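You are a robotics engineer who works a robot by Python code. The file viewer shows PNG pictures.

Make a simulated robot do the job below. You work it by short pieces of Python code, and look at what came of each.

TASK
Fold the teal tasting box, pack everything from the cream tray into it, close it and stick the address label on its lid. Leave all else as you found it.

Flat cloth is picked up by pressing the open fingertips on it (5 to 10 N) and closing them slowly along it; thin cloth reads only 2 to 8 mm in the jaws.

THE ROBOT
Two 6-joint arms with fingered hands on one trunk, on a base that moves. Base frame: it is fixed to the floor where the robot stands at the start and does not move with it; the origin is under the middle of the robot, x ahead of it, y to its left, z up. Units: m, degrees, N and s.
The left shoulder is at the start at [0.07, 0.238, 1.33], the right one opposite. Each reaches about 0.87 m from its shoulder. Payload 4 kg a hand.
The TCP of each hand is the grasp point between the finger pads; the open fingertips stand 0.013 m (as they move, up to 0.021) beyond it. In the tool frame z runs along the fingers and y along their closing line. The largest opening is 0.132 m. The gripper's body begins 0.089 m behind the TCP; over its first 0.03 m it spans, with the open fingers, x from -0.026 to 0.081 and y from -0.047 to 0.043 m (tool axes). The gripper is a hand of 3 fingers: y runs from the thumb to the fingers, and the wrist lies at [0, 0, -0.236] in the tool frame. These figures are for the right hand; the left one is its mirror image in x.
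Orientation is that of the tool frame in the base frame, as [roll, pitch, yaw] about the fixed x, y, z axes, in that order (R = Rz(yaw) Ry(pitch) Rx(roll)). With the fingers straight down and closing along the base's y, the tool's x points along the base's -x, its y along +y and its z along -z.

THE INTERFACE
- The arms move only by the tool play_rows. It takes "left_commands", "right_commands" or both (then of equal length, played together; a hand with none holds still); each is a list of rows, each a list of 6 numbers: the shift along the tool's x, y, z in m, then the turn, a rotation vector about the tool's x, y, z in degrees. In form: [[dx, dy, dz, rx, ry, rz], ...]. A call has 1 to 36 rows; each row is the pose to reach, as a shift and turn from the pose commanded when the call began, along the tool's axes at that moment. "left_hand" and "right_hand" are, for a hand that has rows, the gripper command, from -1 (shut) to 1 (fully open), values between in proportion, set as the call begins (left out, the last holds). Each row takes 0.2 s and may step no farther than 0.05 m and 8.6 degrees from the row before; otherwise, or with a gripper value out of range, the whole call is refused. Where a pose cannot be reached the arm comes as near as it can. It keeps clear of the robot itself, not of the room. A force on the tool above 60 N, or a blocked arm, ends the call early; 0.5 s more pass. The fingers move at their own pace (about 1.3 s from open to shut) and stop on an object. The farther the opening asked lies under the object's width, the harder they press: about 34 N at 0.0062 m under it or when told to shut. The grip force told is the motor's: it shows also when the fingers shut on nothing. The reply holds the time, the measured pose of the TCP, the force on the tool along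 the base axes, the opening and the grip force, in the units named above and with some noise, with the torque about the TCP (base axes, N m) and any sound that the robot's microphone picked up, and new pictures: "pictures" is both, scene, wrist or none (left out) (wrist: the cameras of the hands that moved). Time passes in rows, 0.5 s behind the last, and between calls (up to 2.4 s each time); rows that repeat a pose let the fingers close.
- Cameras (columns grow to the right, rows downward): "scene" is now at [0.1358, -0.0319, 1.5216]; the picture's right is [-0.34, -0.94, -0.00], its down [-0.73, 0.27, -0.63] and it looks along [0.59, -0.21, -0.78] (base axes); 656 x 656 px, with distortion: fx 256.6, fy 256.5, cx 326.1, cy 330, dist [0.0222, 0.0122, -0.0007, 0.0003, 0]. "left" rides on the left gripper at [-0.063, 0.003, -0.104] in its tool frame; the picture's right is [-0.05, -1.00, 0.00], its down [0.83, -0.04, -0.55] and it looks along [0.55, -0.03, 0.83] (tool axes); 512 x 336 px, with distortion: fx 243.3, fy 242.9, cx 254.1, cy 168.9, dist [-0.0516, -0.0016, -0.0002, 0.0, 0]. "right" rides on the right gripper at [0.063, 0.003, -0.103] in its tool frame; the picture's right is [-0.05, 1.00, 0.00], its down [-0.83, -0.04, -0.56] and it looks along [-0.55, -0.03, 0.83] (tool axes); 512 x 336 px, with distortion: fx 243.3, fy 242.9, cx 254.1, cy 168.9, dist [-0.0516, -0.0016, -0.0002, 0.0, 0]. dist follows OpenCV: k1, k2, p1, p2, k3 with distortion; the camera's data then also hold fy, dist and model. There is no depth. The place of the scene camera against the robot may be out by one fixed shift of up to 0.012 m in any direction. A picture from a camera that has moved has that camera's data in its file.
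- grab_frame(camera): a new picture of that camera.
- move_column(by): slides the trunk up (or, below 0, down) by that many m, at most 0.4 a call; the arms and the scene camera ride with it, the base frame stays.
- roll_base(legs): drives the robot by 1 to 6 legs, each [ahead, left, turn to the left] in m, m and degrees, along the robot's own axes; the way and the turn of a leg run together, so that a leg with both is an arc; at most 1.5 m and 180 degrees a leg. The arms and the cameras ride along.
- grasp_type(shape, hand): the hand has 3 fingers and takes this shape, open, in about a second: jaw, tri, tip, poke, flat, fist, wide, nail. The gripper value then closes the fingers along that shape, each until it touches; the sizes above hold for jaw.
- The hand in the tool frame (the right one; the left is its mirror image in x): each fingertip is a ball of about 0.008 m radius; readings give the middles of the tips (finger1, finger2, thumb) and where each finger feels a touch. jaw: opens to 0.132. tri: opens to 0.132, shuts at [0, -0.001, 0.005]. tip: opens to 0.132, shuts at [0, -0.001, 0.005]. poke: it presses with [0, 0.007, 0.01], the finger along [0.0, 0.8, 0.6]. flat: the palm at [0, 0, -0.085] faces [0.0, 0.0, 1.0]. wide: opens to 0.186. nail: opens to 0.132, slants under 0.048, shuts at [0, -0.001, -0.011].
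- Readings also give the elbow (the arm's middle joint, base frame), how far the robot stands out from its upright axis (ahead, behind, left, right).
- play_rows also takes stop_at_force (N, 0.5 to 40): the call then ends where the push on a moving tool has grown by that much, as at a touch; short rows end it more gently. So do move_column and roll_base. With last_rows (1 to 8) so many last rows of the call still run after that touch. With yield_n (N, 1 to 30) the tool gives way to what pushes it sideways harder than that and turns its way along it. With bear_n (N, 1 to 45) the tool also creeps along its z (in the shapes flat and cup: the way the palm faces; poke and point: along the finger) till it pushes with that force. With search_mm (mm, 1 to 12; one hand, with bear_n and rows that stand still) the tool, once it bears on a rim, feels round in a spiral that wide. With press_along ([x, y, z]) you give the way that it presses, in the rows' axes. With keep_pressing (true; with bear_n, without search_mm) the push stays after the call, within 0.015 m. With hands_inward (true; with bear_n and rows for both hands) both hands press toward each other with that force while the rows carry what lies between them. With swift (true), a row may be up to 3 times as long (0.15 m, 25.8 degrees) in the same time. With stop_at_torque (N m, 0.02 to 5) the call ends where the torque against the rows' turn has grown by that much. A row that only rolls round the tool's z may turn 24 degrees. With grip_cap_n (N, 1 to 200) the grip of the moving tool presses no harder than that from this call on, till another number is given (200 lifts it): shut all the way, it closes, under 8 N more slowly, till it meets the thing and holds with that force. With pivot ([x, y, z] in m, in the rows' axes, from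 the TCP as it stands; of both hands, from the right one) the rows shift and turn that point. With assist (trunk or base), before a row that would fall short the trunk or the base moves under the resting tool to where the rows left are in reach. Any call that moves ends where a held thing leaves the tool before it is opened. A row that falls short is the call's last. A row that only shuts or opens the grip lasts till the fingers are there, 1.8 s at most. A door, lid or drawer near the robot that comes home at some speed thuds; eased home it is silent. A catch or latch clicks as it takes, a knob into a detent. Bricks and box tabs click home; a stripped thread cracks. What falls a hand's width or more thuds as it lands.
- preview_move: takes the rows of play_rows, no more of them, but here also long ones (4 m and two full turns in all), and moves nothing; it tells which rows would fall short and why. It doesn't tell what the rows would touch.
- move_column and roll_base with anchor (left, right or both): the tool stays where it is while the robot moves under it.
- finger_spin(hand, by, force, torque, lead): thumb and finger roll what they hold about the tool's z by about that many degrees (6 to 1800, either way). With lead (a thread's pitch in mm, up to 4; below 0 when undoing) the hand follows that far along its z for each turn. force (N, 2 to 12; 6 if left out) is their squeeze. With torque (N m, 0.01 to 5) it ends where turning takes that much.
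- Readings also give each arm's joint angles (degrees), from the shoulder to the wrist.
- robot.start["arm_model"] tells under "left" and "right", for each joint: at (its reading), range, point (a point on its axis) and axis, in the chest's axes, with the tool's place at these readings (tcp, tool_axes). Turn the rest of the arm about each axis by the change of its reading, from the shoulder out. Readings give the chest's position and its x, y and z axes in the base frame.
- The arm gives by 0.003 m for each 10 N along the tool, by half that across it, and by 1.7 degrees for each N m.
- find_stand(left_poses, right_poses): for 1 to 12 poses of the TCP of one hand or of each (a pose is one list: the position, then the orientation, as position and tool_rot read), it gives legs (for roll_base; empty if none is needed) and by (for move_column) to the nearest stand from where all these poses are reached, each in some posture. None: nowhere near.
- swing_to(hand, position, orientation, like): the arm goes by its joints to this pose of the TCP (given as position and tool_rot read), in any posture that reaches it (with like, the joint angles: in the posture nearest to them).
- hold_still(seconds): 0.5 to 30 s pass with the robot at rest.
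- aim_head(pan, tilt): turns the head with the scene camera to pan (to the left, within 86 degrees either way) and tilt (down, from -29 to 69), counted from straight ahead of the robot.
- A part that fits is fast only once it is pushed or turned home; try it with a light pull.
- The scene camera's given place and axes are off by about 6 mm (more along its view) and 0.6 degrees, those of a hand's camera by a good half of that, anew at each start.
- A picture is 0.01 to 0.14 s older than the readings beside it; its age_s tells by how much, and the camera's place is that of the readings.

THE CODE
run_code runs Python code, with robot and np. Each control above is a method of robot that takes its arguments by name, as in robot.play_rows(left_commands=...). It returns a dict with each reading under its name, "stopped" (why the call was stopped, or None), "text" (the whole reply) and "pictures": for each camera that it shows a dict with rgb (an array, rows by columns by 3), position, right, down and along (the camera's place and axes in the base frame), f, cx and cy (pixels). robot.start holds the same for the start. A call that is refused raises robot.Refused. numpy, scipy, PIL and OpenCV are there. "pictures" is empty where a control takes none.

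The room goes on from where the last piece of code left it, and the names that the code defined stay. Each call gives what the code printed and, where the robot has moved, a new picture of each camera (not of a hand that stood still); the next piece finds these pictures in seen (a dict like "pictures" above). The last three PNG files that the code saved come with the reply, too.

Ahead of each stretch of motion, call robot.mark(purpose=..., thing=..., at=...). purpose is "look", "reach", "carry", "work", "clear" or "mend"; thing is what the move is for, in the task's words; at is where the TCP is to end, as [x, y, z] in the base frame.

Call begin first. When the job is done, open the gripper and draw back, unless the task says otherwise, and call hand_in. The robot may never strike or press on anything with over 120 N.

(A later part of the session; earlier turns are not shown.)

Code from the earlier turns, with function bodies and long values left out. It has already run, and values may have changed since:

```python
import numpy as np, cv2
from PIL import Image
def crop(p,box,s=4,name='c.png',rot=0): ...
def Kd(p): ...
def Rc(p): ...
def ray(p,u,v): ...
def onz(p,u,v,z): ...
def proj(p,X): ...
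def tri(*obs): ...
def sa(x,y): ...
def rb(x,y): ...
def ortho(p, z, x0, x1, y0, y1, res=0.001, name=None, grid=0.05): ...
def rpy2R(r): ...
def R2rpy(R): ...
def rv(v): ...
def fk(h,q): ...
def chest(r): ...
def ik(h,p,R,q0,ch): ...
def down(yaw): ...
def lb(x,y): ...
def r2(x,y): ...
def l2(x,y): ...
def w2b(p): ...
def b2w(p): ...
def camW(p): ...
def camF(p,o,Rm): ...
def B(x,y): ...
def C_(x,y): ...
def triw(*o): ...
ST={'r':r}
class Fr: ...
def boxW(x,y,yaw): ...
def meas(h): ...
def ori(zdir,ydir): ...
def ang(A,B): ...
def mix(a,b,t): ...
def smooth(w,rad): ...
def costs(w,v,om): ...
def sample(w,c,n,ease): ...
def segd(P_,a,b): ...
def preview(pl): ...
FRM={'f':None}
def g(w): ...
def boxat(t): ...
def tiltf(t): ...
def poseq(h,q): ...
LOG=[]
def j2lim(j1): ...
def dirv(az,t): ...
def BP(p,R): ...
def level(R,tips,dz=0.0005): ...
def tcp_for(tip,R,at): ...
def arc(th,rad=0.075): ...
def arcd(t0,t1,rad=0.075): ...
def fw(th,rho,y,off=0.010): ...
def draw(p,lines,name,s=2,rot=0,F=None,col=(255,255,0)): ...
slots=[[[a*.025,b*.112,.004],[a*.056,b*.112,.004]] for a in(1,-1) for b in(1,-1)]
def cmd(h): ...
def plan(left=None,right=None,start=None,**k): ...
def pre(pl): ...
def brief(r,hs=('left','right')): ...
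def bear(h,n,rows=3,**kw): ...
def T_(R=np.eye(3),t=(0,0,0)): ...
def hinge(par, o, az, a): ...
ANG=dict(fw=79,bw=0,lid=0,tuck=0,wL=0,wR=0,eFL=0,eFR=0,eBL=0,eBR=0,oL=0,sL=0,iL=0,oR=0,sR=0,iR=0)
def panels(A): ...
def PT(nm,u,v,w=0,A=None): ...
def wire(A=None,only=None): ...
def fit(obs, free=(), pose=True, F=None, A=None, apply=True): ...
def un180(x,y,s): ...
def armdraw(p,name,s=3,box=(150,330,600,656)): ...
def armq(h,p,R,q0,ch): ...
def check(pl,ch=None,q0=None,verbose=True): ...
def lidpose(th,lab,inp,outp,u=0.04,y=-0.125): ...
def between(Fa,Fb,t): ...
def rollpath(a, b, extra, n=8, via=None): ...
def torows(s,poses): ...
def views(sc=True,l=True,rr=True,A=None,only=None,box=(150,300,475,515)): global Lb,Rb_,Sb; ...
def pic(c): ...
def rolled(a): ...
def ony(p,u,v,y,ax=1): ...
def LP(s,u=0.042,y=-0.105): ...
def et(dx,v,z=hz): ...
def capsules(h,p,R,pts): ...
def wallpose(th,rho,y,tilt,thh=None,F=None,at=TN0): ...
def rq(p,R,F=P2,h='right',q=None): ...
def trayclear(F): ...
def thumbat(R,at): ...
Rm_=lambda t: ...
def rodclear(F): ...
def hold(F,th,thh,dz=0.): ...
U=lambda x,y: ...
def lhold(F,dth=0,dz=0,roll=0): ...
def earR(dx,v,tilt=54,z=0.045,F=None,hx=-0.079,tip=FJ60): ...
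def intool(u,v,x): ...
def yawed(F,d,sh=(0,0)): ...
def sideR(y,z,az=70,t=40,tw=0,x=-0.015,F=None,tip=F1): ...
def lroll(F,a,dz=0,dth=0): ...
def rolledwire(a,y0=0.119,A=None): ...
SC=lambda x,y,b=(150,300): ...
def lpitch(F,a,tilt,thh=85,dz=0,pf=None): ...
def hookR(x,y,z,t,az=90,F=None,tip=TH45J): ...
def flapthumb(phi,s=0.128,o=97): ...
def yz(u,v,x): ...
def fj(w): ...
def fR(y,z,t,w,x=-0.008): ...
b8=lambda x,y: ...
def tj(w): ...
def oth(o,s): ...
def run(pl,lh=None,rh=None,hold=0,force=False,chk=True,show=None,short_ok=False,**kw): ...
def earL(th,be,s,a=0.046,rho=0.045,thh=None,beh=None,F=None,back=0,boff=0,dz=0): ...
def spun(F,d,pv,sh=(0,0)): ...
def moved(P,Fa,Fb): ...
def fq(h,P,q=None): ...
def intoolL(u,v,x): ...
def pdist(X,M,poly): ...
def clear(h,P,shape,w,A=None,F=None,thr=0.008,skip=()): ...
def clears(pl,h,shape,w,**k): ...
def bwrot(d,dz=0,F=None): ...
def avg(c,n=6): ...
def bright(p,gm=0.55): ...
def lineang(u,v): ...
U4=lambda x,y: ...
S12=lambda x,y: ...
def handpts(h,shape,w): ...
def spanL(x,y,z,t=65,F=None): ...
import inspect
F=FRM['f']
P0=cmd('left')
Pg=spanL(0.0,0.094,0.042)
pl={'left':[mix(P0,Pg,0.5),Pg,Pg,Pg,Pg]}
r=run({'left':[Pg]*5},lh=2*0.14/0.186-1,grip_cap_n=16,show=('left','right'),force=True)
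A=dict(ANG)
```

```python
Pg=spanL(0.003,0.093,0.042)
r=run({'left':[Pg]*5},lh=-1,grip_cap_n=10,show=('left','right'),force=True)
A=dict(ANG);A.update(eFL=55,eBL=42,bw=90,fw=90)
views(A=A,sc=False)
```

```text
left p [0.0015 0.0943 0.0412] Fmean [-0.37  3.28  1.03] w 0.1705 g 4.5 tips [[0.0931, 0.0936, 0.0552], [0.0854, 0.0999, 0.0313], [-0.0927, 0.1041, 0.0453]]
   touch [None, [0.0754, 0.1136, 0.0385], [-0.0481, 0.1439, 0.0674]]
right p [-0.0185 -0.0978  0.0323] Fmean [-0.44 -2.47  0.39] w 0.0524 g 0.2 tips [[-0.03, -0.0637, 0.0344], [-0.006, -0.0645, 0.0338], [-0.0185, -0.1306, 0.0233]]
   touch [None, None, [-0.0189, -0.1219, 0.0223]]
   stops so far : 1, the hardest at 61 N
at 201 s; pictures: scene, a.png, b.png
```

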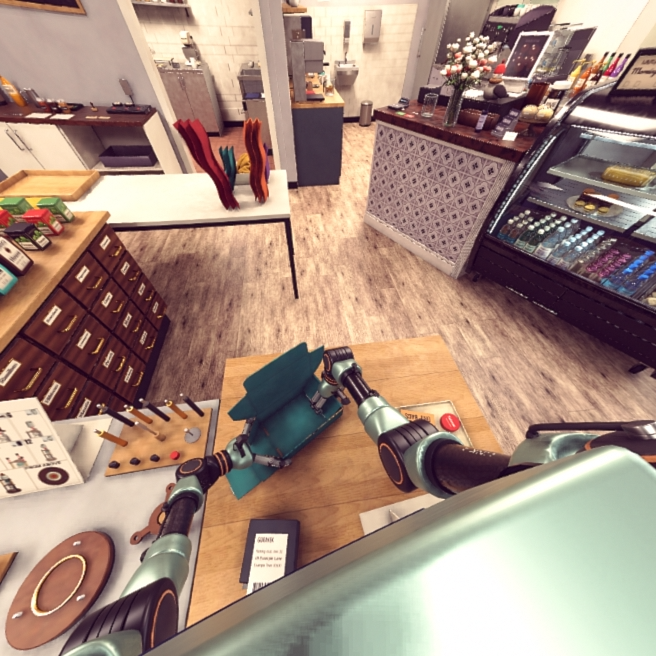

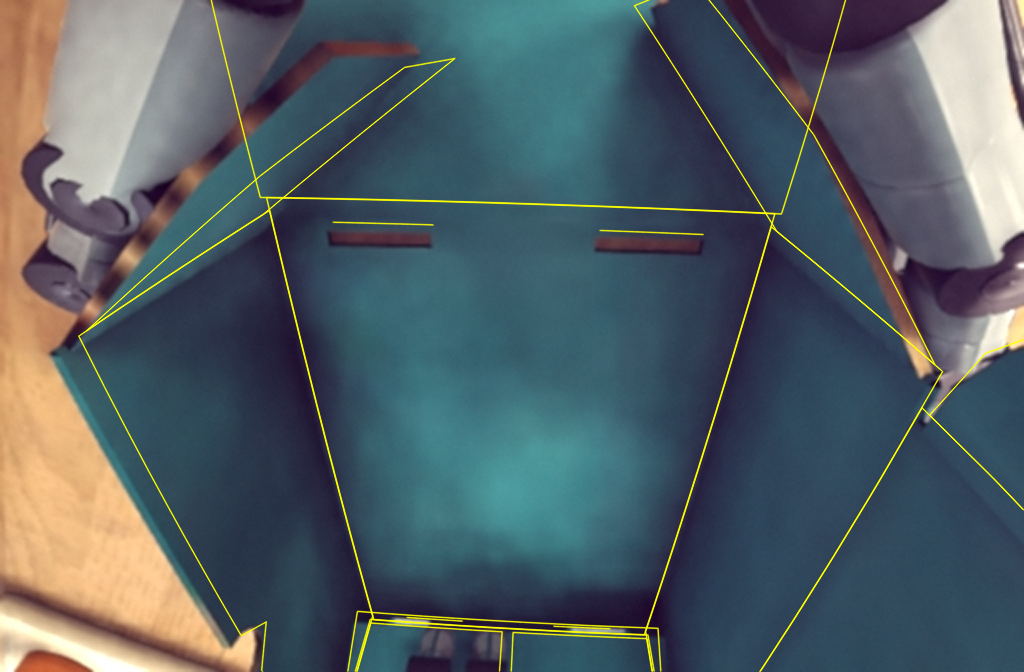

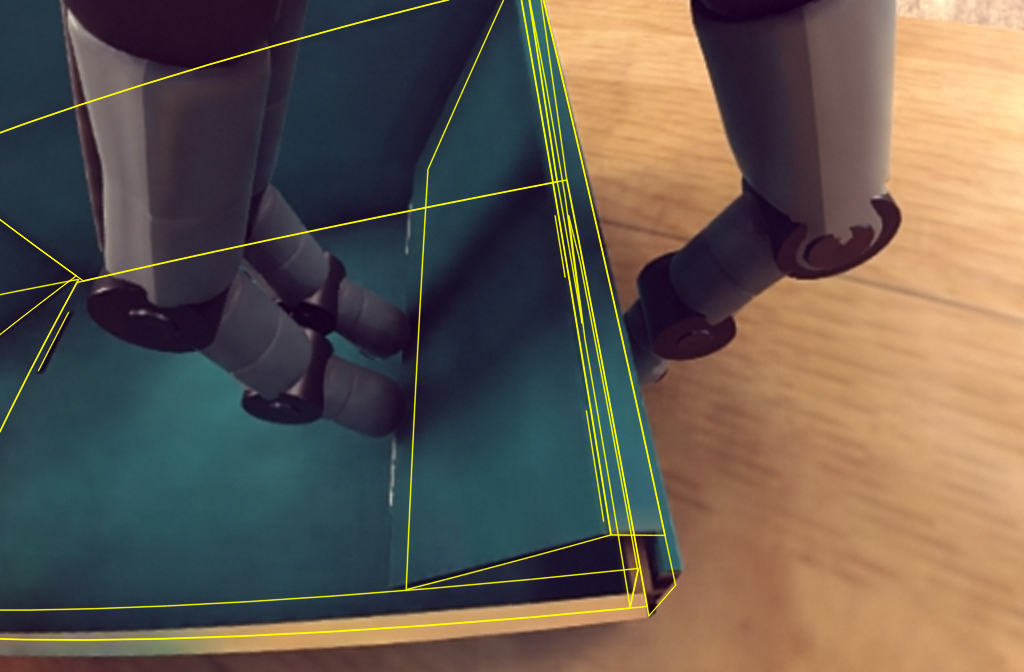

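```python
def tR(y,z,t,w,x=-0.017): return hookR(x,y,z,t,90,tip=tj(w))
P0=cmd('right');print(F.inv(P0[0]),F.inv(P0[0]+P0[1]@tj(0.052)))
P1=tR(-0.1285,0.0245,9,0.034)
print(F.inv(P1[0]),F.inv(P1[0]+P1[1]@fj(0.034)))
robot.mark(purpose='work',thing='right inner wall of the tasting box',at=P1[0].tolist())
pl={'right':[mix(P0,P1,u) for u in(0.3,0.6,0.85,1,1)]}
r=run(pl,rh=g(0.032),grip_cap_n=28,show=('left','right'),force=True)
views(A=A,sc=False)
```

```text
[-0.02   -0.097   0.0334] [-0.0205 -0.1305  0.0224]
[-0.017  -0.1035  0.0329] [-0.017  -0.078   0.0317]
left p [0.0025 0.0949 0.0403] F [ 0.3  3.6 -0.1] w 0.1679 g 4.9 tips [[0.0936, 0.0954, 0.053], [0.0871, 0.1014, 0.0304], [-0.0919, 0.1044, 0.045]]
   touch [[0.0739, 0.12, 0.0666], [0.0739, 0.1195, 0.0408], [-0.0524, 0.1403, 0.0643]]
right p [-0.0167 -0.1048  0.0318] F [-1.1 -3.   0.4] w 0.026 g 3.3 tips [[-0.0288, -0.0852, 0.0314], [-0.0045, -0.085, 0.03], [-0.0162, -0.126, 0.0238]]
   touch [[-0.0276, -0.0935, 0.0286], [-0.0047, -0.0916, 0.0274], [-0.0167, -0.1178, 0.0246]]
   stops so far : 1, the hardest at 61 N
at 203 s; pictures: scene, right, a.png, b.png
```

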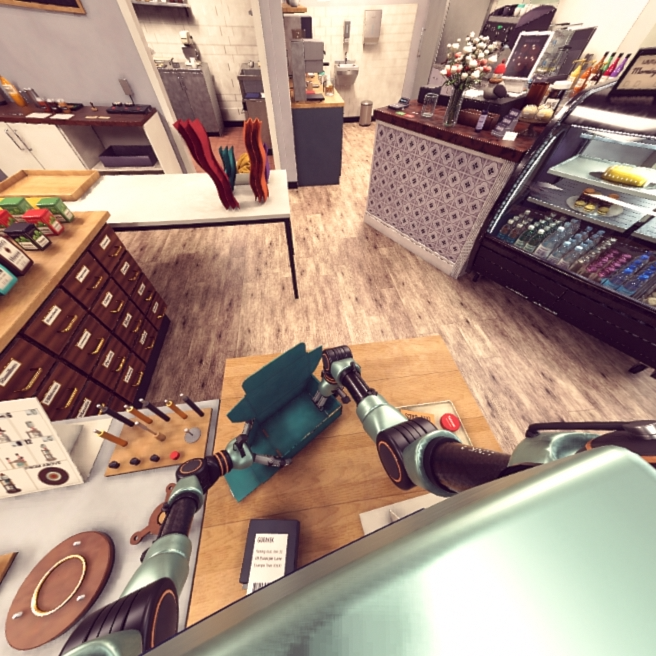

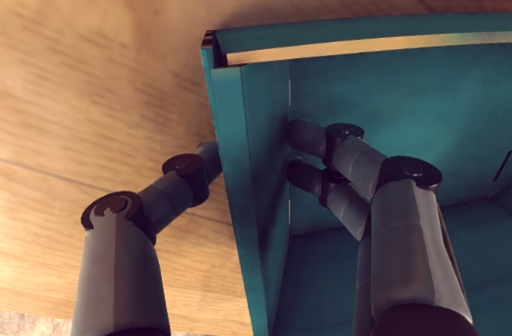

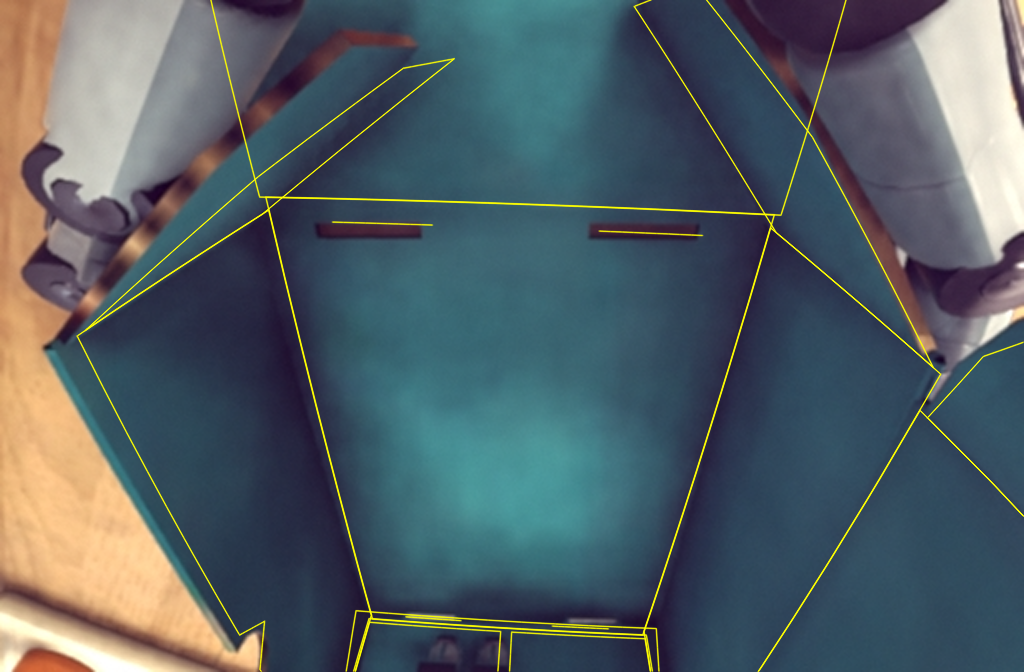

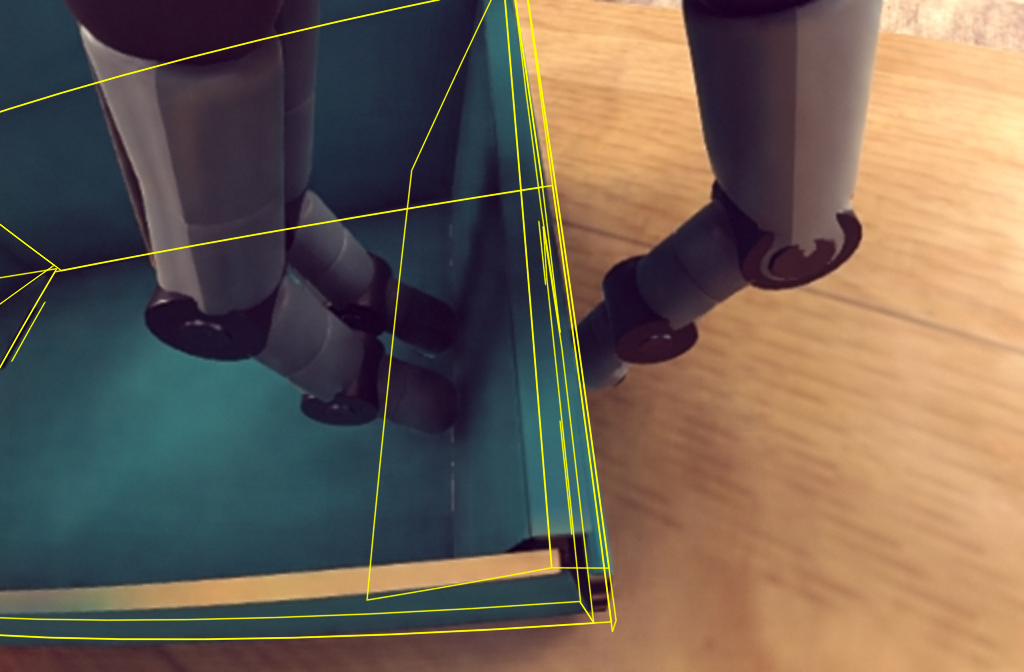

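```python
P0=cmd('right')
P1=tR(-0.1265,0.026,4,0.011,x=-0.014)
print(F.inv(P1[0]),F.inv(P1[0]+P1[1]@fj(0.011)))
robot.mark(purpose='work',thing='right inner wall of the tasting box',at=P1[0].tolist())
pl={'right':[mix(P0,P1,u) for u in(0.35,0.7,1,1,1,1)]}
r=run(pl,rh=-1,grip_cap_n=28,show=('left','right'),force=True)
print([l for l in r['text'].split('\n') if 'sound' in l.lower() or 'click' in l.lower()])
views(A=A,sc=False)
```

```text
[-0.014  -0.1123  0.0314] [-0.014  -0.0985  0.0272]
left p [0.0024 0.0959 0.0429] Fmean [0.74 4.27 0.11] w 0.1611 g 5.1 tips [[0.0905, 0.0945, 0.0558], [0.0869, 0.1001, 0.0319], [-0.0907, 0.1032, 0.0459]]
   touch [[0.0724, 0.1204, 0.0688], [0.0731, 0.1195, 0.0434], [-0.0809, 0.1132, 0.0516]]
right p [-0.0128 -0.114   0.0302] Fmean [-0.89 -3.95 -0.05] w 0.0159 g 27.5 tips [[-0.0248, -0.1041, 0.0286], [-0.0017, -0.1049, 0.0287], [-0.0126, -0.1255, 0.0271]]
   touch [[-0.0243, -0.1103, 0.0281], [-0.0013, -0.1098, 0.0296], [-0.012, -0.1194, 0.0274]]
   stops so far : 1, the hardest at 61 N
[]
at 204 s; pictures: scene, right, left, a.png, b.png
```

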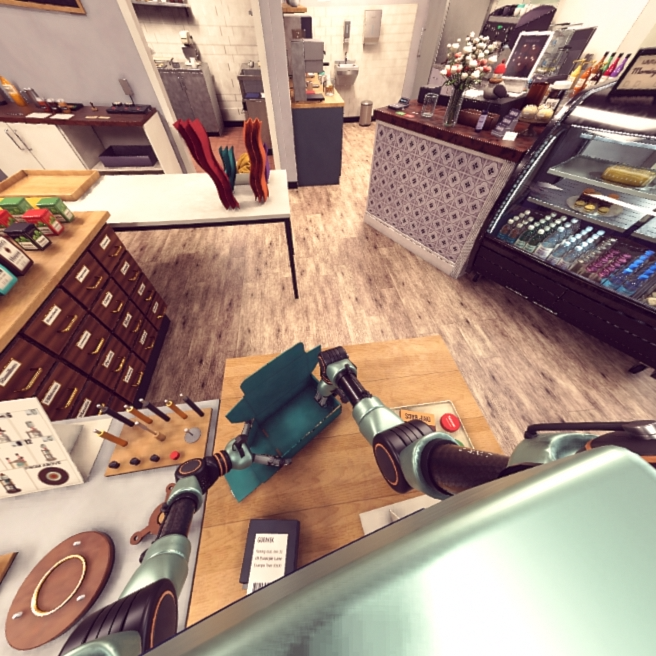

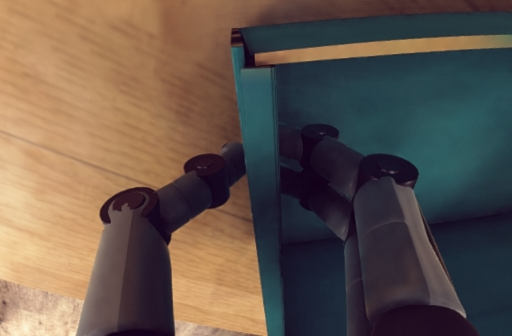

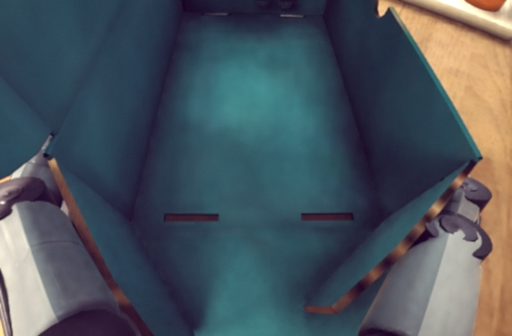

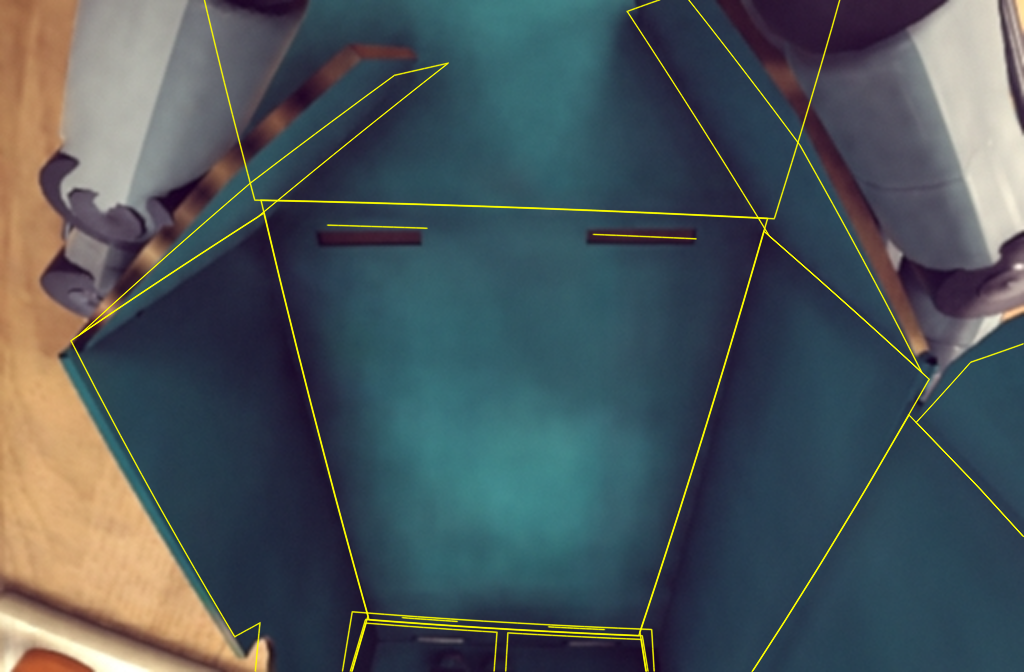

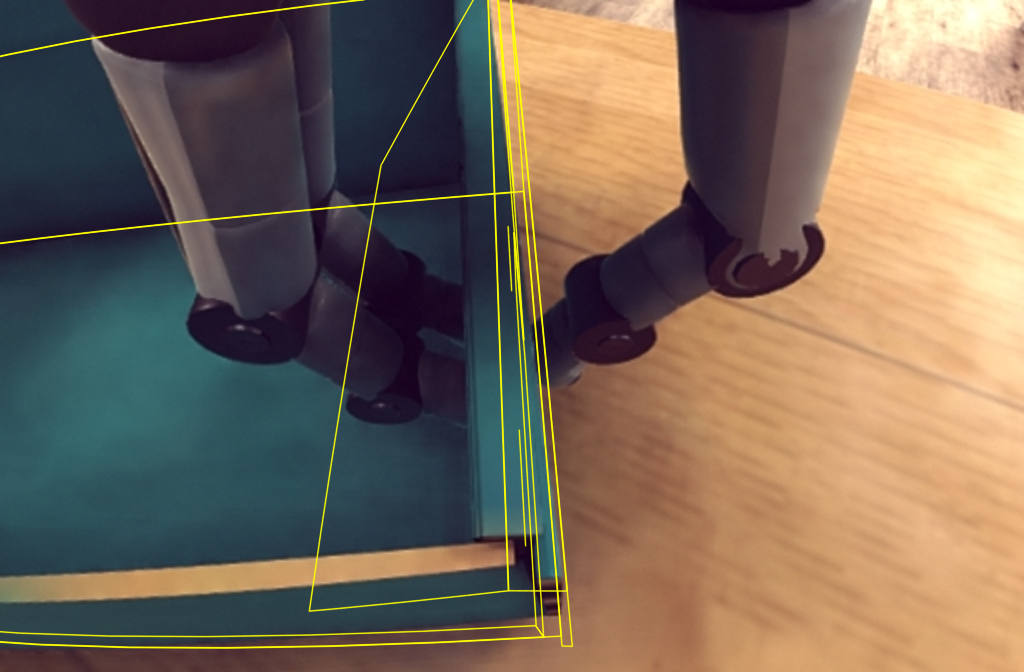

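```python
print(r['text'])
La=avg('left',8)
im=Image.fromarray(La['rgb']).crop((170,0,340,45)).resize((170*7,45*7),Image.BICUBIC)
a=np.array(im).astype(float)/255; a=np.clip(a*2.2,0,1)**0.8
Image.fromarray((a*255).astype(np.uint8)).save('a.png')
Sa=avg('scene',8)
im=Image.fromarray(Sa['rgb']).crop((280,360,360,440)).resize((960,960),Image.BICUBIC)
a=np.array(im).astype(float)/255; a=np.clip(a*1.6,0,1)**0.8
Image.fromarray((a*255).astype(np.uint8)).save('b.png')
```

```text
time: 204.3
left_position: [0.9371, -0.266, 0.8219]
left_tool_rot: [180.0, 65.0, 112.0]
left_force: [-1.6, 4.5, -0.6]
left_mean force: [-0.92, 4.23, 0.11]
left_ft_torque: [-0.1, -0.05, 0.02]
left_width: 0.1611
left_finger_force: 5.1
left_shape: wide
left_fingertips: [[-0.0122, 0.0881, -0.0044], [0.0118, 0.0844, 0.0007], [0.0003, -0.0932, -0.0077]]
left_touch: [[-0.0131, 0.0699, -0.0333], [0.0096, 0.0706, -0.0217], [-0.0006, -0.0834, -0.0192]]
left_joint angles: [6.4, 1.2, 0.0, 44.6, 81.8, -61.0, -32.6]
left_elbow: [0.6282, -0.0848, 1.1408]
right_position: [1.002, -0.4662, 0.8092]
right_tool_rot: [176.5, -0.1, -157.6]
right_force: [1.4, -4.0, 0.2]
right_mean force: [0.66, -4.0, -0.05]
right_ft_torque: [-0.01, 0.01, 0.06]
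right_width: 0.0159
right_finger_force: 27.5
right_shape: jaw
right_fingertips: [[0.0119, 0.0099, 0.0022], [-0.0112, 0.009, 0.002], [-0.0002, -0.0116, 0.0024]]
right_touch: [[0.0115, 0.0036, 0.0023], [-0.0115, 0.0041, 0.0008], [-0.0008, -0.0055, 0.0025]]
right_joint angles: [18.5, -7.4, 0.0, 54.3, -3.8, -74.1, -106.0]
right_elbow: [0.7155, -0.5227, 1.1699]
right joints allow a turn about the tool's z of: [270.0, -60.0]
trunk travel left (down, up): [-0.904, 0.036]
robot x, y, heading: [0.504, -0.3369, 2.7]
stands out: [0.534, 0.268, 0.306, 0.299]
chest position: [0.5105, -0.3347, 1.4563]
chest axes: [[0.9988, 0.0495, -0.0022], [-0.0495, 0.9988, -0.0002], [0.0022, 0.0003, 1.0]]
head pan, tilt: [-20.0, 51.1]
stops so far: 1, the hardest at 61 N
at 204 s; pictures: a.png, b.png
```

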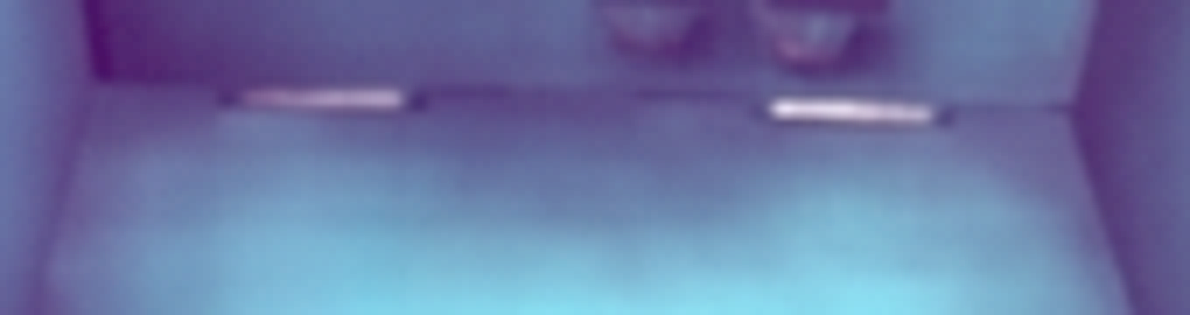

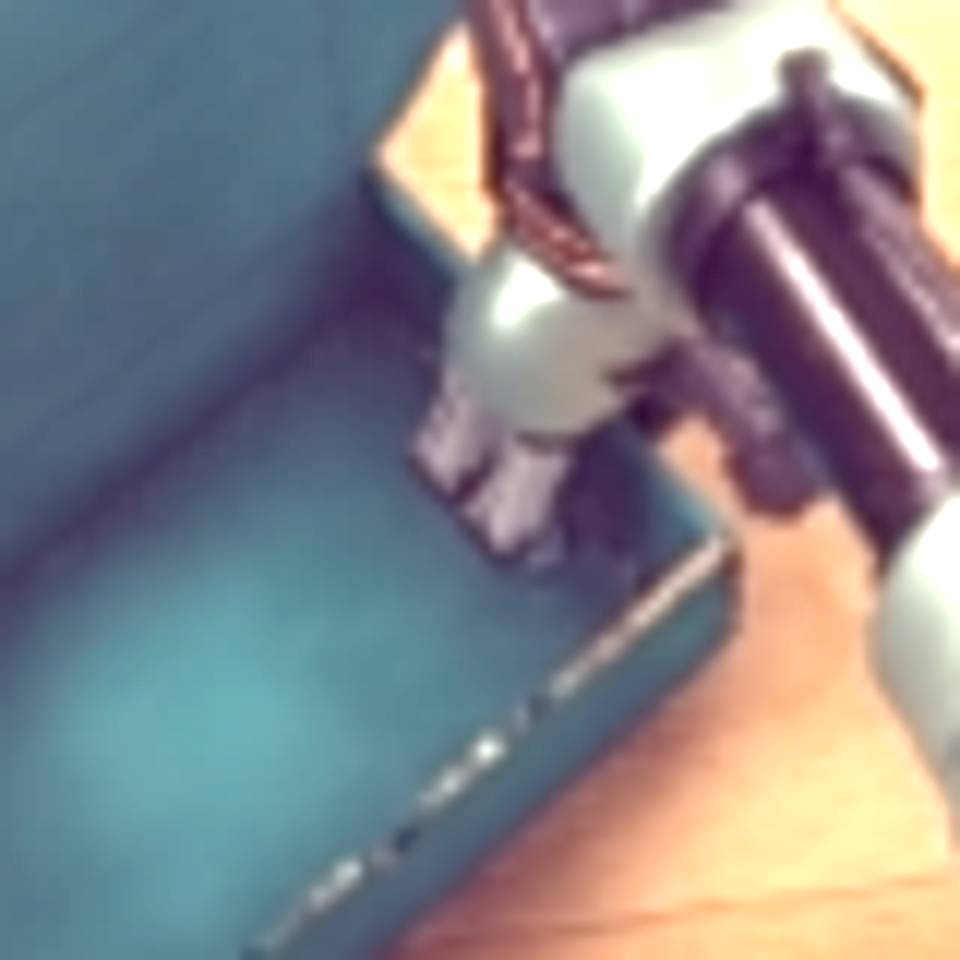

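```python
P0=cmd('right')
pl={'right':[(P0[0]+np.array([0,0,-d]),P0[1]) for d in(0.004,0.008,0.011,0.014,0.014)]}
robot.mark(purpose='work',thing='tabs of the right inner wall',at=pl['right'][-1][0].tolist())
r=run(pl,grip_cap_n=20,stop_at_force=38,show=('left','right'),force=True)
def tabs():
    La=avg('left',8)
    im=Image.fromarray(La['rgb']).crop((170,0,340,45)).resize((170*7,45*7),Image.BICUBIC)
    a=np.array(im).astype(float)/255; a=np.clip(a*2.2,0,1)**0.8
    Image.fromarray((a*255).astype(np.uint8)).save('a.png')
tabs()
```

```text
left p [0.0018 0.0968 0.042 ] F [ 1.9  2.7 -0.7] w 0.1611 g 4.3 tips [[0.0899, 0.0956, 0.0554], [0.0863, 0.1011, 0.0315], [-0.0914, 0.1039, 0.0444]]
   touch [[0.0717, 0.1214, 0.068], [0.0723, 0.1211, 0.0426], [-0.0802, 0.1145, 0.0497]]
right p [-0.0119 -0.1158  0.0232] F [-5.1 -3.7 16.3] w 0.0155 g 19.7 tips [[-0.0246, -0.1056, 0.0209], [0.0003, -0.1058, 0.0221], [-0.0118, -0.127, 0.022]]
   touch [[-0.0226, -0.1116, 0.0214], [-0.0, -0.1109, 0.0214], [-0.0121, -0.1203, 0.0203]]
   stops so far : 1, the hardest at 61 N
at 206 s; pictures: scene, right, a.png
```

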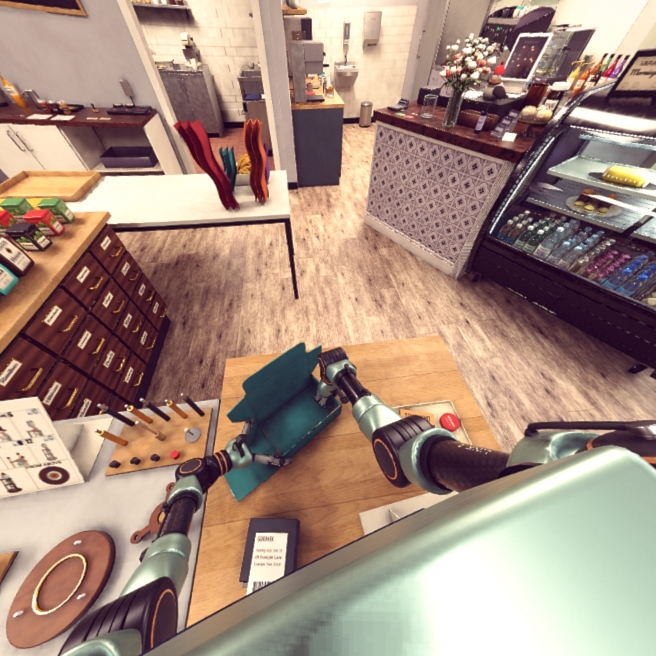

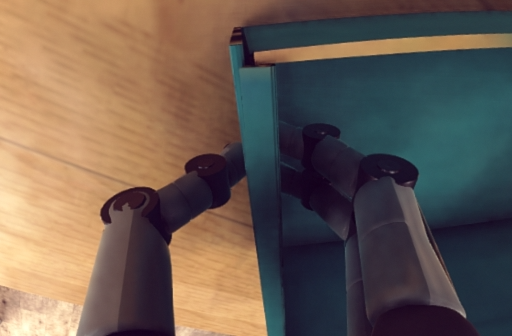

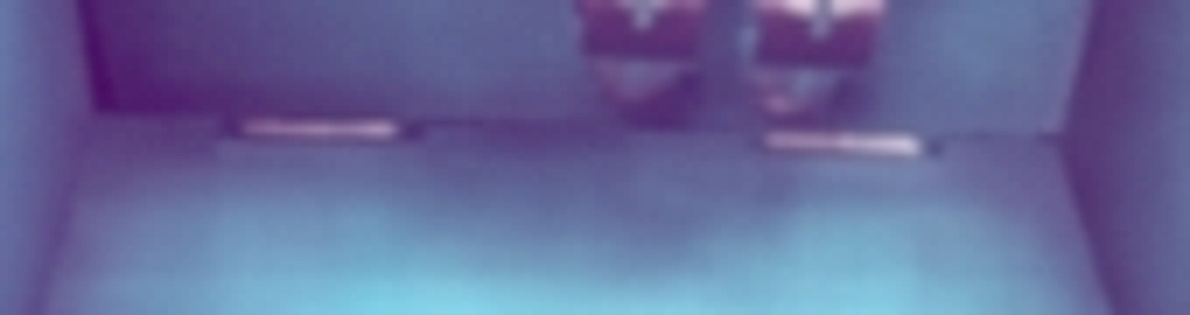

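```python
print(set(l.split(':')[0] for t in LOG for l in t.split('\n')))
P0=cmd('right')
pl={'right':[(P0[0]+np.array([0,0,-d]),P0[1]) for d in(0.004,0.007,0.009,0.009)]}
r=run(pl,grip_cap_n=22,stop_at_force=26,show=('left','right'),force=True)
tabs()
```

```text
{"right joints allow a turn about the tool's z of", 'head pan, tilt', 'left_still pressing with', 'right_touch', 'chest axes', 'stopped in row 11 (right hand)', 'left_width', 'right_elbow', 'trunk travel left (down, up)', 'left_tool_rot', 'stands out', 'stopped in row 3 (left hand)', 'left_joint angles', 'stopped in row 1 (right hand)', 'stops so far', 'stopped in row 5 (right hand)', 'stopped in row 3 (right hand)', 'right_still pressing with', 'right_shape', 'right_force', 'left_mean force', 'left_position', 'left_force', 'left_fingertips', 'right_position', 'right_tool_rot', 'time', 'right hand out of reach, approached as far as the arm can', 'left_touch', 'right_joint angles', 'chest position', 'right_mean force', 'left_ft_torque', 'robot x, y, heading', "left joints allow a turn about the tool's z of", 'right_fingertips', 'stopped in row 1 (left hand)', 'right_width', 'left_finger_force', 'right_ft_torque', 'left_elbow', 'stopped in row 4 (right hand)', 'right_finger_force', 'left_shape'}
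left p [0.0017 0.0967 0.0422] F [1.5 4.3 0.2] w 0.1611 g 5.2 tips [[0.0897, 0.0957, 0.0556], [0.0862, 0.1012, 0.0317], [-0.0915, 0.1037, 0.0446]]
   touch [[0.0713, 0.1208, 0.0684], [0.0727, 0.1205, 0.0429], [-0.0808, 0.1126, 0.0502]]
right p [-0.0105 -0.115   0.0139] F [-4.2 -5.6 20.3] w 0.0156 g 22.1 tips [[-0.0231, -0.1047, 0.0116], [0.0014, -0.1037, 0.0109], [-0.0101, -0.125, 0.012]]
   touch [[-0.0217, -0.1101, 0.0109], [0.0012, -0.1094, 0.0118], [-0.011, -0.1184, 0.0122]]
   stops so far : 1, the hardest at 61 N
at 207 s; pictures: scene, right, a.png
```

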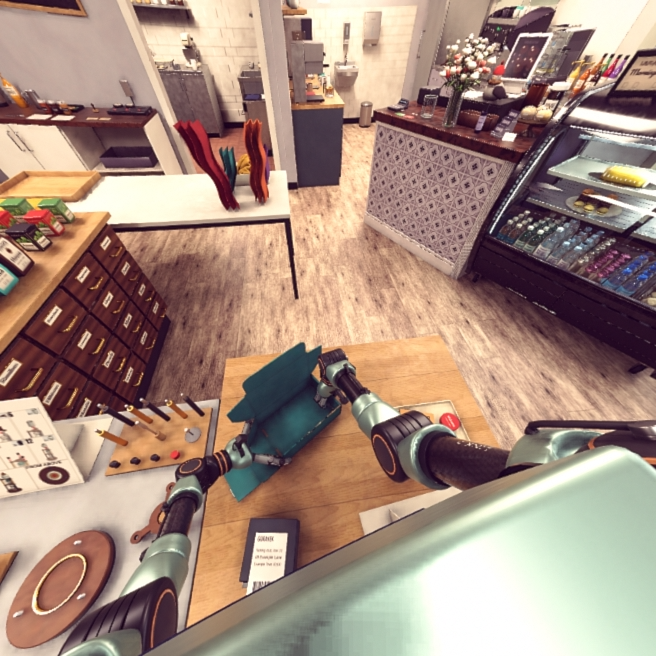

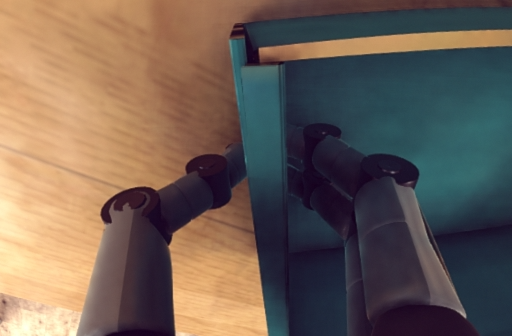

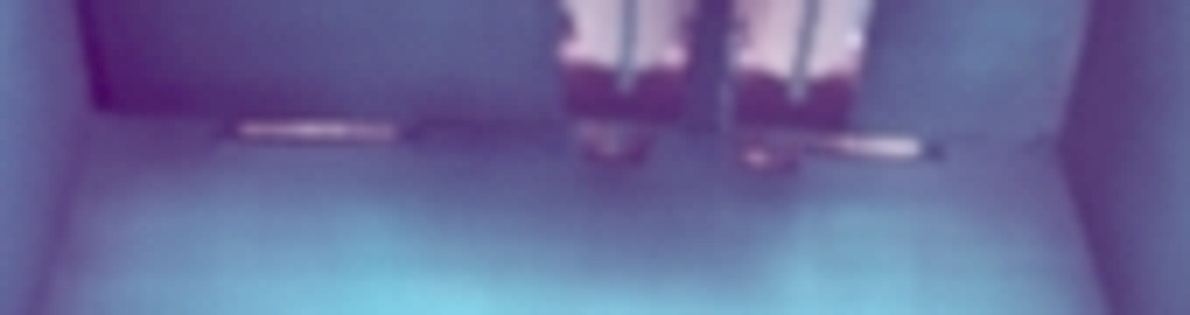

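```python
Lb=pic('left');Rb_=pic('right');Sb=pic('scene')
A=dict(ANG);A.update(eFL=55,eBL=42,bw=91,fw=89,oR=90,sR=80,iR=100,lid=0);ANG.update(A)
views(box=(150,300,475,530))
```

```text
at 207 s; pictures: a.png, b.png, c.png
```

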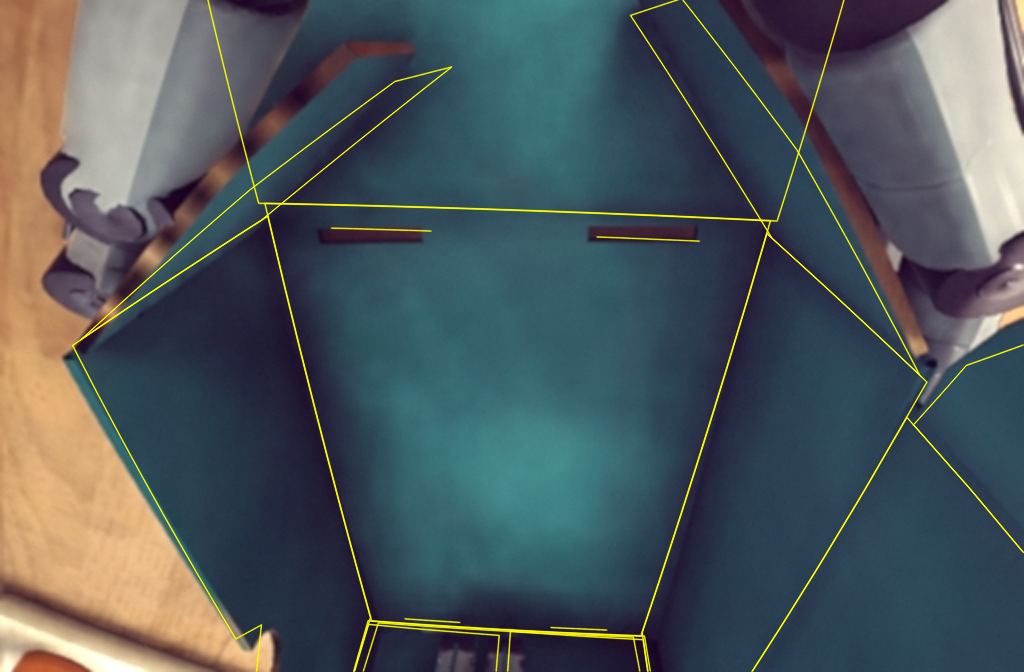

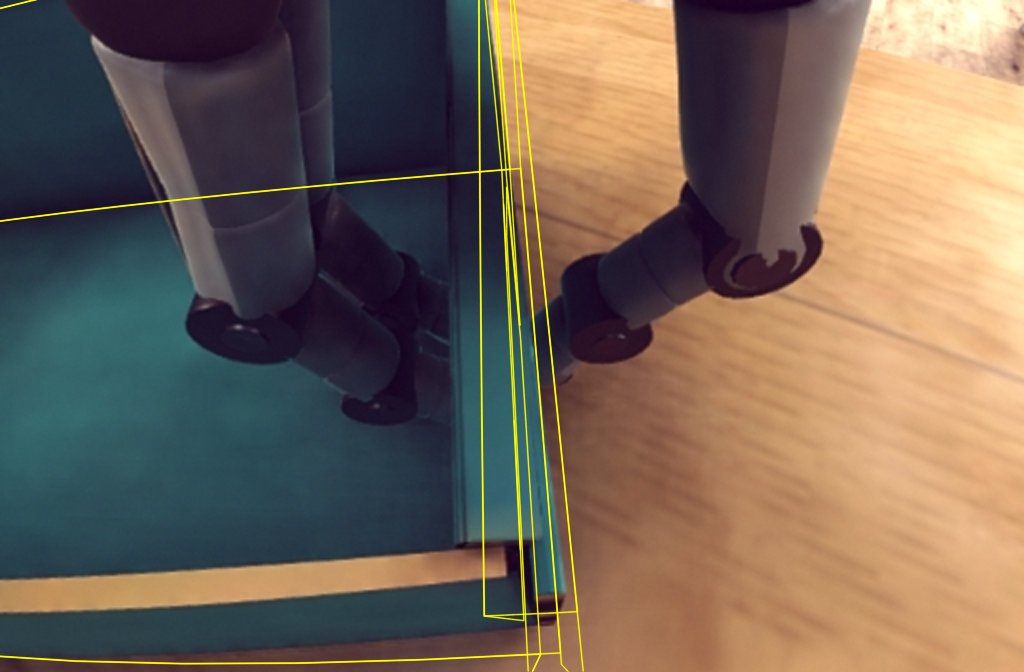

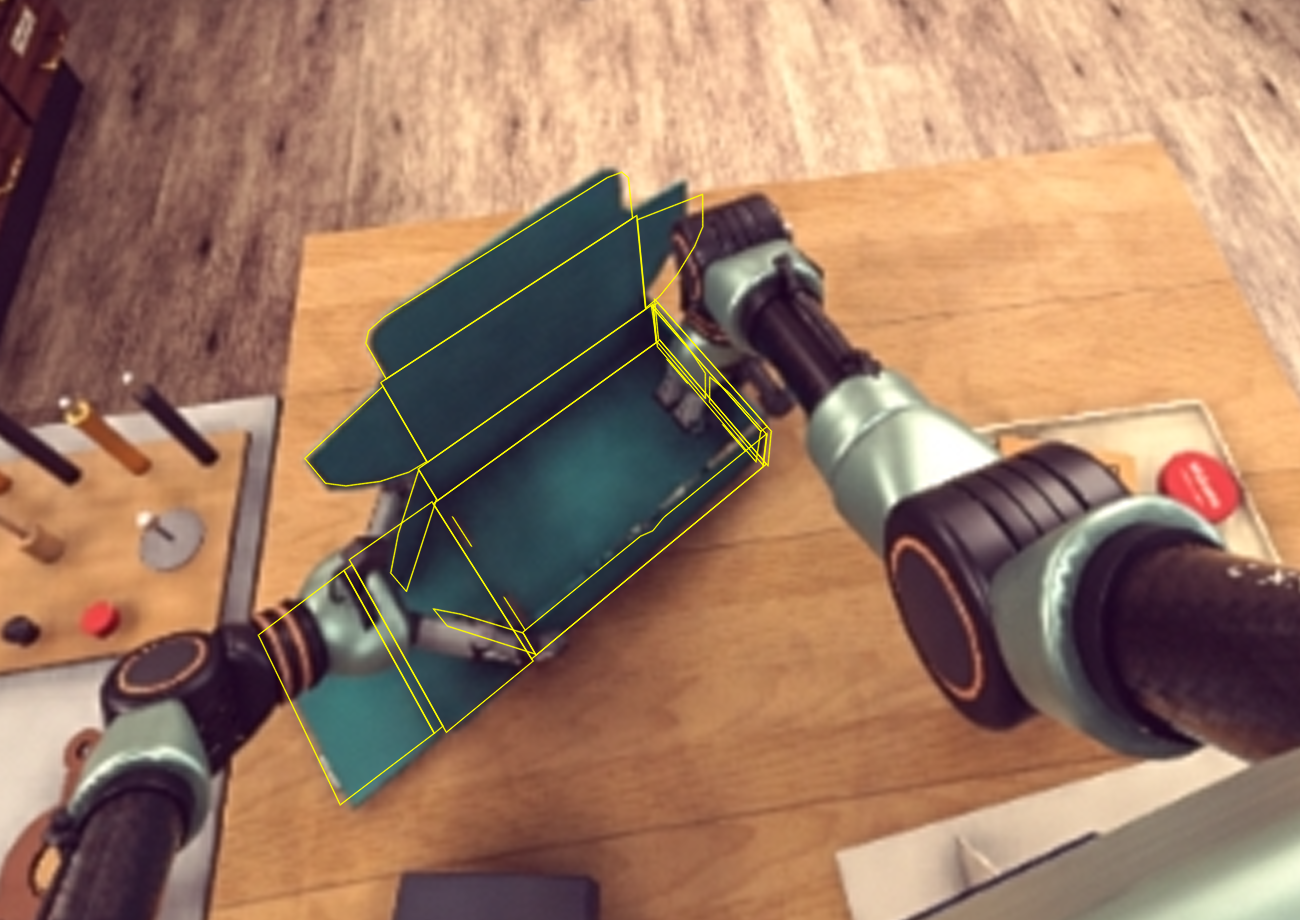

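```python
Z=lambda x,y:(170+(x+.5)/7-.5,(y+.5)/7-.5)
obs=[(Lb,U(320,236),'base',(-.056,.112,0.001)),(Lb,U(422,236),'base',(-.025,.112,0.001)),(Lb,U(589,234),'base',(.025,.112,0.001)),(Lb,U(696,234),'base',(.056,.112,0.001)),
(Lb,Z(222,133),'base',(.056,-.112,0.001)),(Lb,Z(420,135),'base',(.025,-.112,0.001)),(Lb,Z(943,152),'base',(-.056,-.112,0.001)),
(Lb,U(67,357),'fw',(.074,-.115)),(Lb,U(930,360),'bw',(.074,.115))]
F=fit(obs,free=('fw','bw'))
brief(ST['r'])
def earang(h,P,shape,w,nm,a0):
    H,N_=handpts(h,shape,w);F=FRM['f'];X=np.array([F.inv(P[0]+P[1]@v) for v in H[:,:3]])
    for a in np.arange(a0,181,1.0):
        A=dict(ANG);A[nm]=a;M,poly=panels(A)[nm];d=pdist(X,M,poly)-H[:,3]-0.0005
        if d.min()>0: 
            i=d.argmin();L_=(X[i]-M[:3,3])@M[:3,:3];return a,N_[i],L_[:2].round(3),round(d[i]*1000)
    return 181,N_[d.argmin()],None,round(d.min()*1000)
for t,w,z in((50,0.064,0.04),(45,0.06,0.045)):
    a1=a2=40
    for y in np.arange(0.165,0.05,-0.01):
        P=spanL(0,y,z,t);e1=earang('left',P,'jaw',w,'eFL',a1);e2=earang('left',P,'jaw',w,'eBL',a2);a1,a2=e1[0],e2[0]
        print(round(y,3),e1,e2,clear('left',P,'jaw',w,skip=('eFL','eBL')))
    check({'left':[P]})
```

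```text
shift [0.0021 0.0003] dyaw 2.5 {'fw': np.float64(89.1), 'bw': np.float64(89.5)} res px [1.9 1.2 0.8 2.  3.  3.3 3.4 1.1 2.5] W [0.5001 0.0563] 33.6
left p [0.0038 0.0963 0.0422] F [1.7 4.3 0.2] w 0.1611 g 5.2 tips [[0.0917, 0.0915, 0.0556], [0.0884, 0.0971, 0.0317], [-0.089, 0.1073, 0.0446]]
   touch [[0.0744, 0.1174, 0.0684], [0.0758, 0.117, 0.0429], [-0.0779, 0.1158, 0.0502]]
right p [-0.0176 -0.1146  0.0139] F [-4.5 -5.4 20.3] w 0.0156 g 22.1 tips [[-0.0298, -0.1038, 0.0116], [-0.0053, -0.1039, 0.0109], [-0.0176, -0.1246, 0.012]]
   touch [[-0.0286, -0.1093, 0.0109], [-0.0057, -0.1095, 0.0118], [-0.0183, -0.118, 0.0122]]
   stops so far : 1, the hardest at 61 N
0.165 (np.float64(48.0), 'th0t', array([0.058, 0.033]), 1) (np.float64(54.0), 'f20t', array([ 0.052, -0.043]), 1) 
0.155 (np.float64(56.0), 'th0t', array([0.05 , 0.033]), 0) (np.float64(64.0), 'f20t', array([ 0.045, -0.043]), 0) 
0.145 (np.float64(67.0), 'th0t', array([0.043, 0.033]), 1) (np.float64(77.0), 'f20t', array([ 0.039, -0.043]), 0) 
0.135 (np.float64(80.0), 'th0t', array([0.038, 0.033]), 0) (np.float64(92.0), 'f20t', array([ 0.036, -0.043]), 0) 
0.125 (np.float64(96.0), 'th0t', array([0.035, 0.033]), 0) (np.float64(108.0), 'f20t', array([ 0.035, -0.043]), 0) 
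0.115 (np.float64(112.0), 'th0t', array([0.035, 0.033]), 0) (np.float64(123.0), 'f20t', array([ 0.036, -0.043]), 0) 
0.105 (np.float64(126.0), 'th0t', array([0.037, 0.033]), 0) (np.float64(135.0), 'f20t', array([ 0.041, -0.043]), 1) 
0.095 (np.float64(137.0), 'th0t', array([0.042, 0.033]), 1) (np.float64(143.0), 'f20t', array([ 0.047, -0.043]), 0) wL-f22 8
0.085 (np.float64(145.0), 'th0t', array([0.048, 0.033]), 1) (np.float64(151.0), 'f21', array([ 0.038, -0.055]), 0) bw-f22 8, wL-f22 8
0.075 (np.float64(152.0), 'th1', array([0.04 , 0.046]), 0) (np.float64(157.0), 'f21', array([ 0.045, -0.055]), 0) bw-f22 8, lid-f22 8, wL-f22 8
0.065 (np.float64(158.0), 'th1', array([0.047, 0.046]), 0) (np.float64(162.0), 'f21', array([ 0.036, -0.07 ]), 0) bw-f12 7, lid-f22 8
0.055 (np.float64(164.0), 'th2', array([0.028, 0.068]), 0) (np.float64(166.0), 'f21', array([ 0.044, -0.07 ]), 0) bw-f12 7, lid-f22 8
left 1 rows ikerr 0.000 card 0.284 rods 0.189 q [  3.  -7.   0.  59.  51. -54.  -7.] j2margin 2 j4min 59 |j5|max 51 |j6| 54-54 |j7|max 7
0.165 (np.float64(49.0), 'th0t', array([0.059, 0.038]), 1) (np.float64(56.0), 'f20t', array([ 0.053, -0.047]), 1) 
0.155 (np.float64(57.0), 'th0t', array([0.052, 0.038]), 0) (np.float64(66.0), 'f20t', array([ 0.046, -0.047]), 1) 
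0.145 (np.float64(68.0), 'th0t', array([0.045, 0.038]), 1) (np.float64(78.0), 'f20t', array([ 0.041, -0.047]), 0) 
0.135 (np.float64(80.0), 'th0t', array([0.04 , 0.038]), 0) (np.float64(93.0), 'f20t', array([ 0.037, -0.047]), 0) 
0.125 (np.float64(95.0), 'th0t', array([0.037, 0.038]), 0) (np.float64(108.0), 'f20t', array([ 0.037, -0.047]), 0) 
0.115 (np.float64(110.0), 'th0t', array([0.037, 0.038]), 0) (np.float64(122.0), 'f20t', array([ 0.038, -0.047]), 0) 
0.105 (np.float64(124.0), 'th0t', array([0.039, 0.038]), 1) (np.float64(133.0), 'f20t', array([ 0.043, -0.047]), 0) 
0.095 (np.float64(134.0), 'th0t', array([0.044, 0.038]), 0) (np.float64(142.0), 'f21', array([ 0.033, -0.06 ]), 1) 
0.085 (np.float64(143.0), 'th1', array([0.035, 0.051]), 1) (np.float64(150.0), 'f21', array([ 0.04, -0.06]), 0) 
0.075 (np.float64(151.0), 'th1', array([0.041, 0.051]), 0) (np.float64(156.0), 'f21', array([ 0.048, -0.06 ]), 0) 
0.065 (np.float64(157.0), 'th1', array([0.032, 0.068]), 1) (np.float64(161.0), 'f21', array([ 0.047, -0.068]), 0) 
0.055 (np.float64(162.0), 'th1', array([0.04 , 0.068]), 0) (np.float64(164.0), 'f21', array([ 0.056, -0.068]), 0) 
left 1 rows ikerr 0.000 card 0.272 rods 0.192 q [  2.  -9.   0.  64.  40. -56.   0.] j2margin 0 j4min 64 |j5|max 40 |j6| 56-56 |j7|max 0
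at 207 s; pictures: none, as the robot has not moved
```

```python
gw=lambda w:2*w/0.186-1
w1=[spanL(0.002,0.13,0.041,62),spanL(0.0,0.16,0.04,52)]
pl=plan(left=w1,v=0.016,rad=0.02)
print(len(pl['left']));clears(pl,'left','wide',0.14,skip=('eFL','eBL'))
robot.mark(purpose='work',thing='left ears of the tasting box',at=w1[-1][0].tolist())
r=run(pl,lh=gw(0.064),hold=1,grip_cap_n=12,force=True,show=('left','right'))
A=dict(ANG);A.update(eFL=52,eBL=58)
views(A=A,rr=False,box=(150,300,475,530))
```

```text
6
  row 1 fw-th0 -6, bw-f21 -8, lid-f21 4, wL-f21 1
  row 2 fw-th0t -7, bw-f20 -6, wL-f21 8
  row 3 fw-th0t 1, bw-f20t -4
STOPPED: stopped in row 6 (left hand): the held thing left the tool; the commanded pose is now the measured one
left p [0.0014 0.143  0.0407] F [-0.1  0.2 -0.8] w 0.129 g 0.1 tips [[0.0741, 0.1328, 0.0484], [0.0679, 0.1453, 0.0285], [-0.0714, 0.1405, 0.0395]]
   touch [[0.0682, 0.129, 0.0476], [0.0603, 0.142, 0.0276], [-0.0658, 0.1354, 0.0386]]
right p [-0.0168 -0.1154  0.0162] F [-1.8 -1.   6.2] w 0.015 g 21.9 tips [[-0.0287, -0.1037, 0.0141], [-0.0043, -0.1038, 0.0141], [-0.0168, -0.1254, 0.0143]]
   touch [[-0.0271, -0.1094, 0.0131], [-0.0039, -0.1094, 0.0134], [-0.017, -0.1196, 0.0142]]
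   stops so far : 1, the hardest at 61 N
at 208 s; pictures: scene, left, a.png, c.png
```

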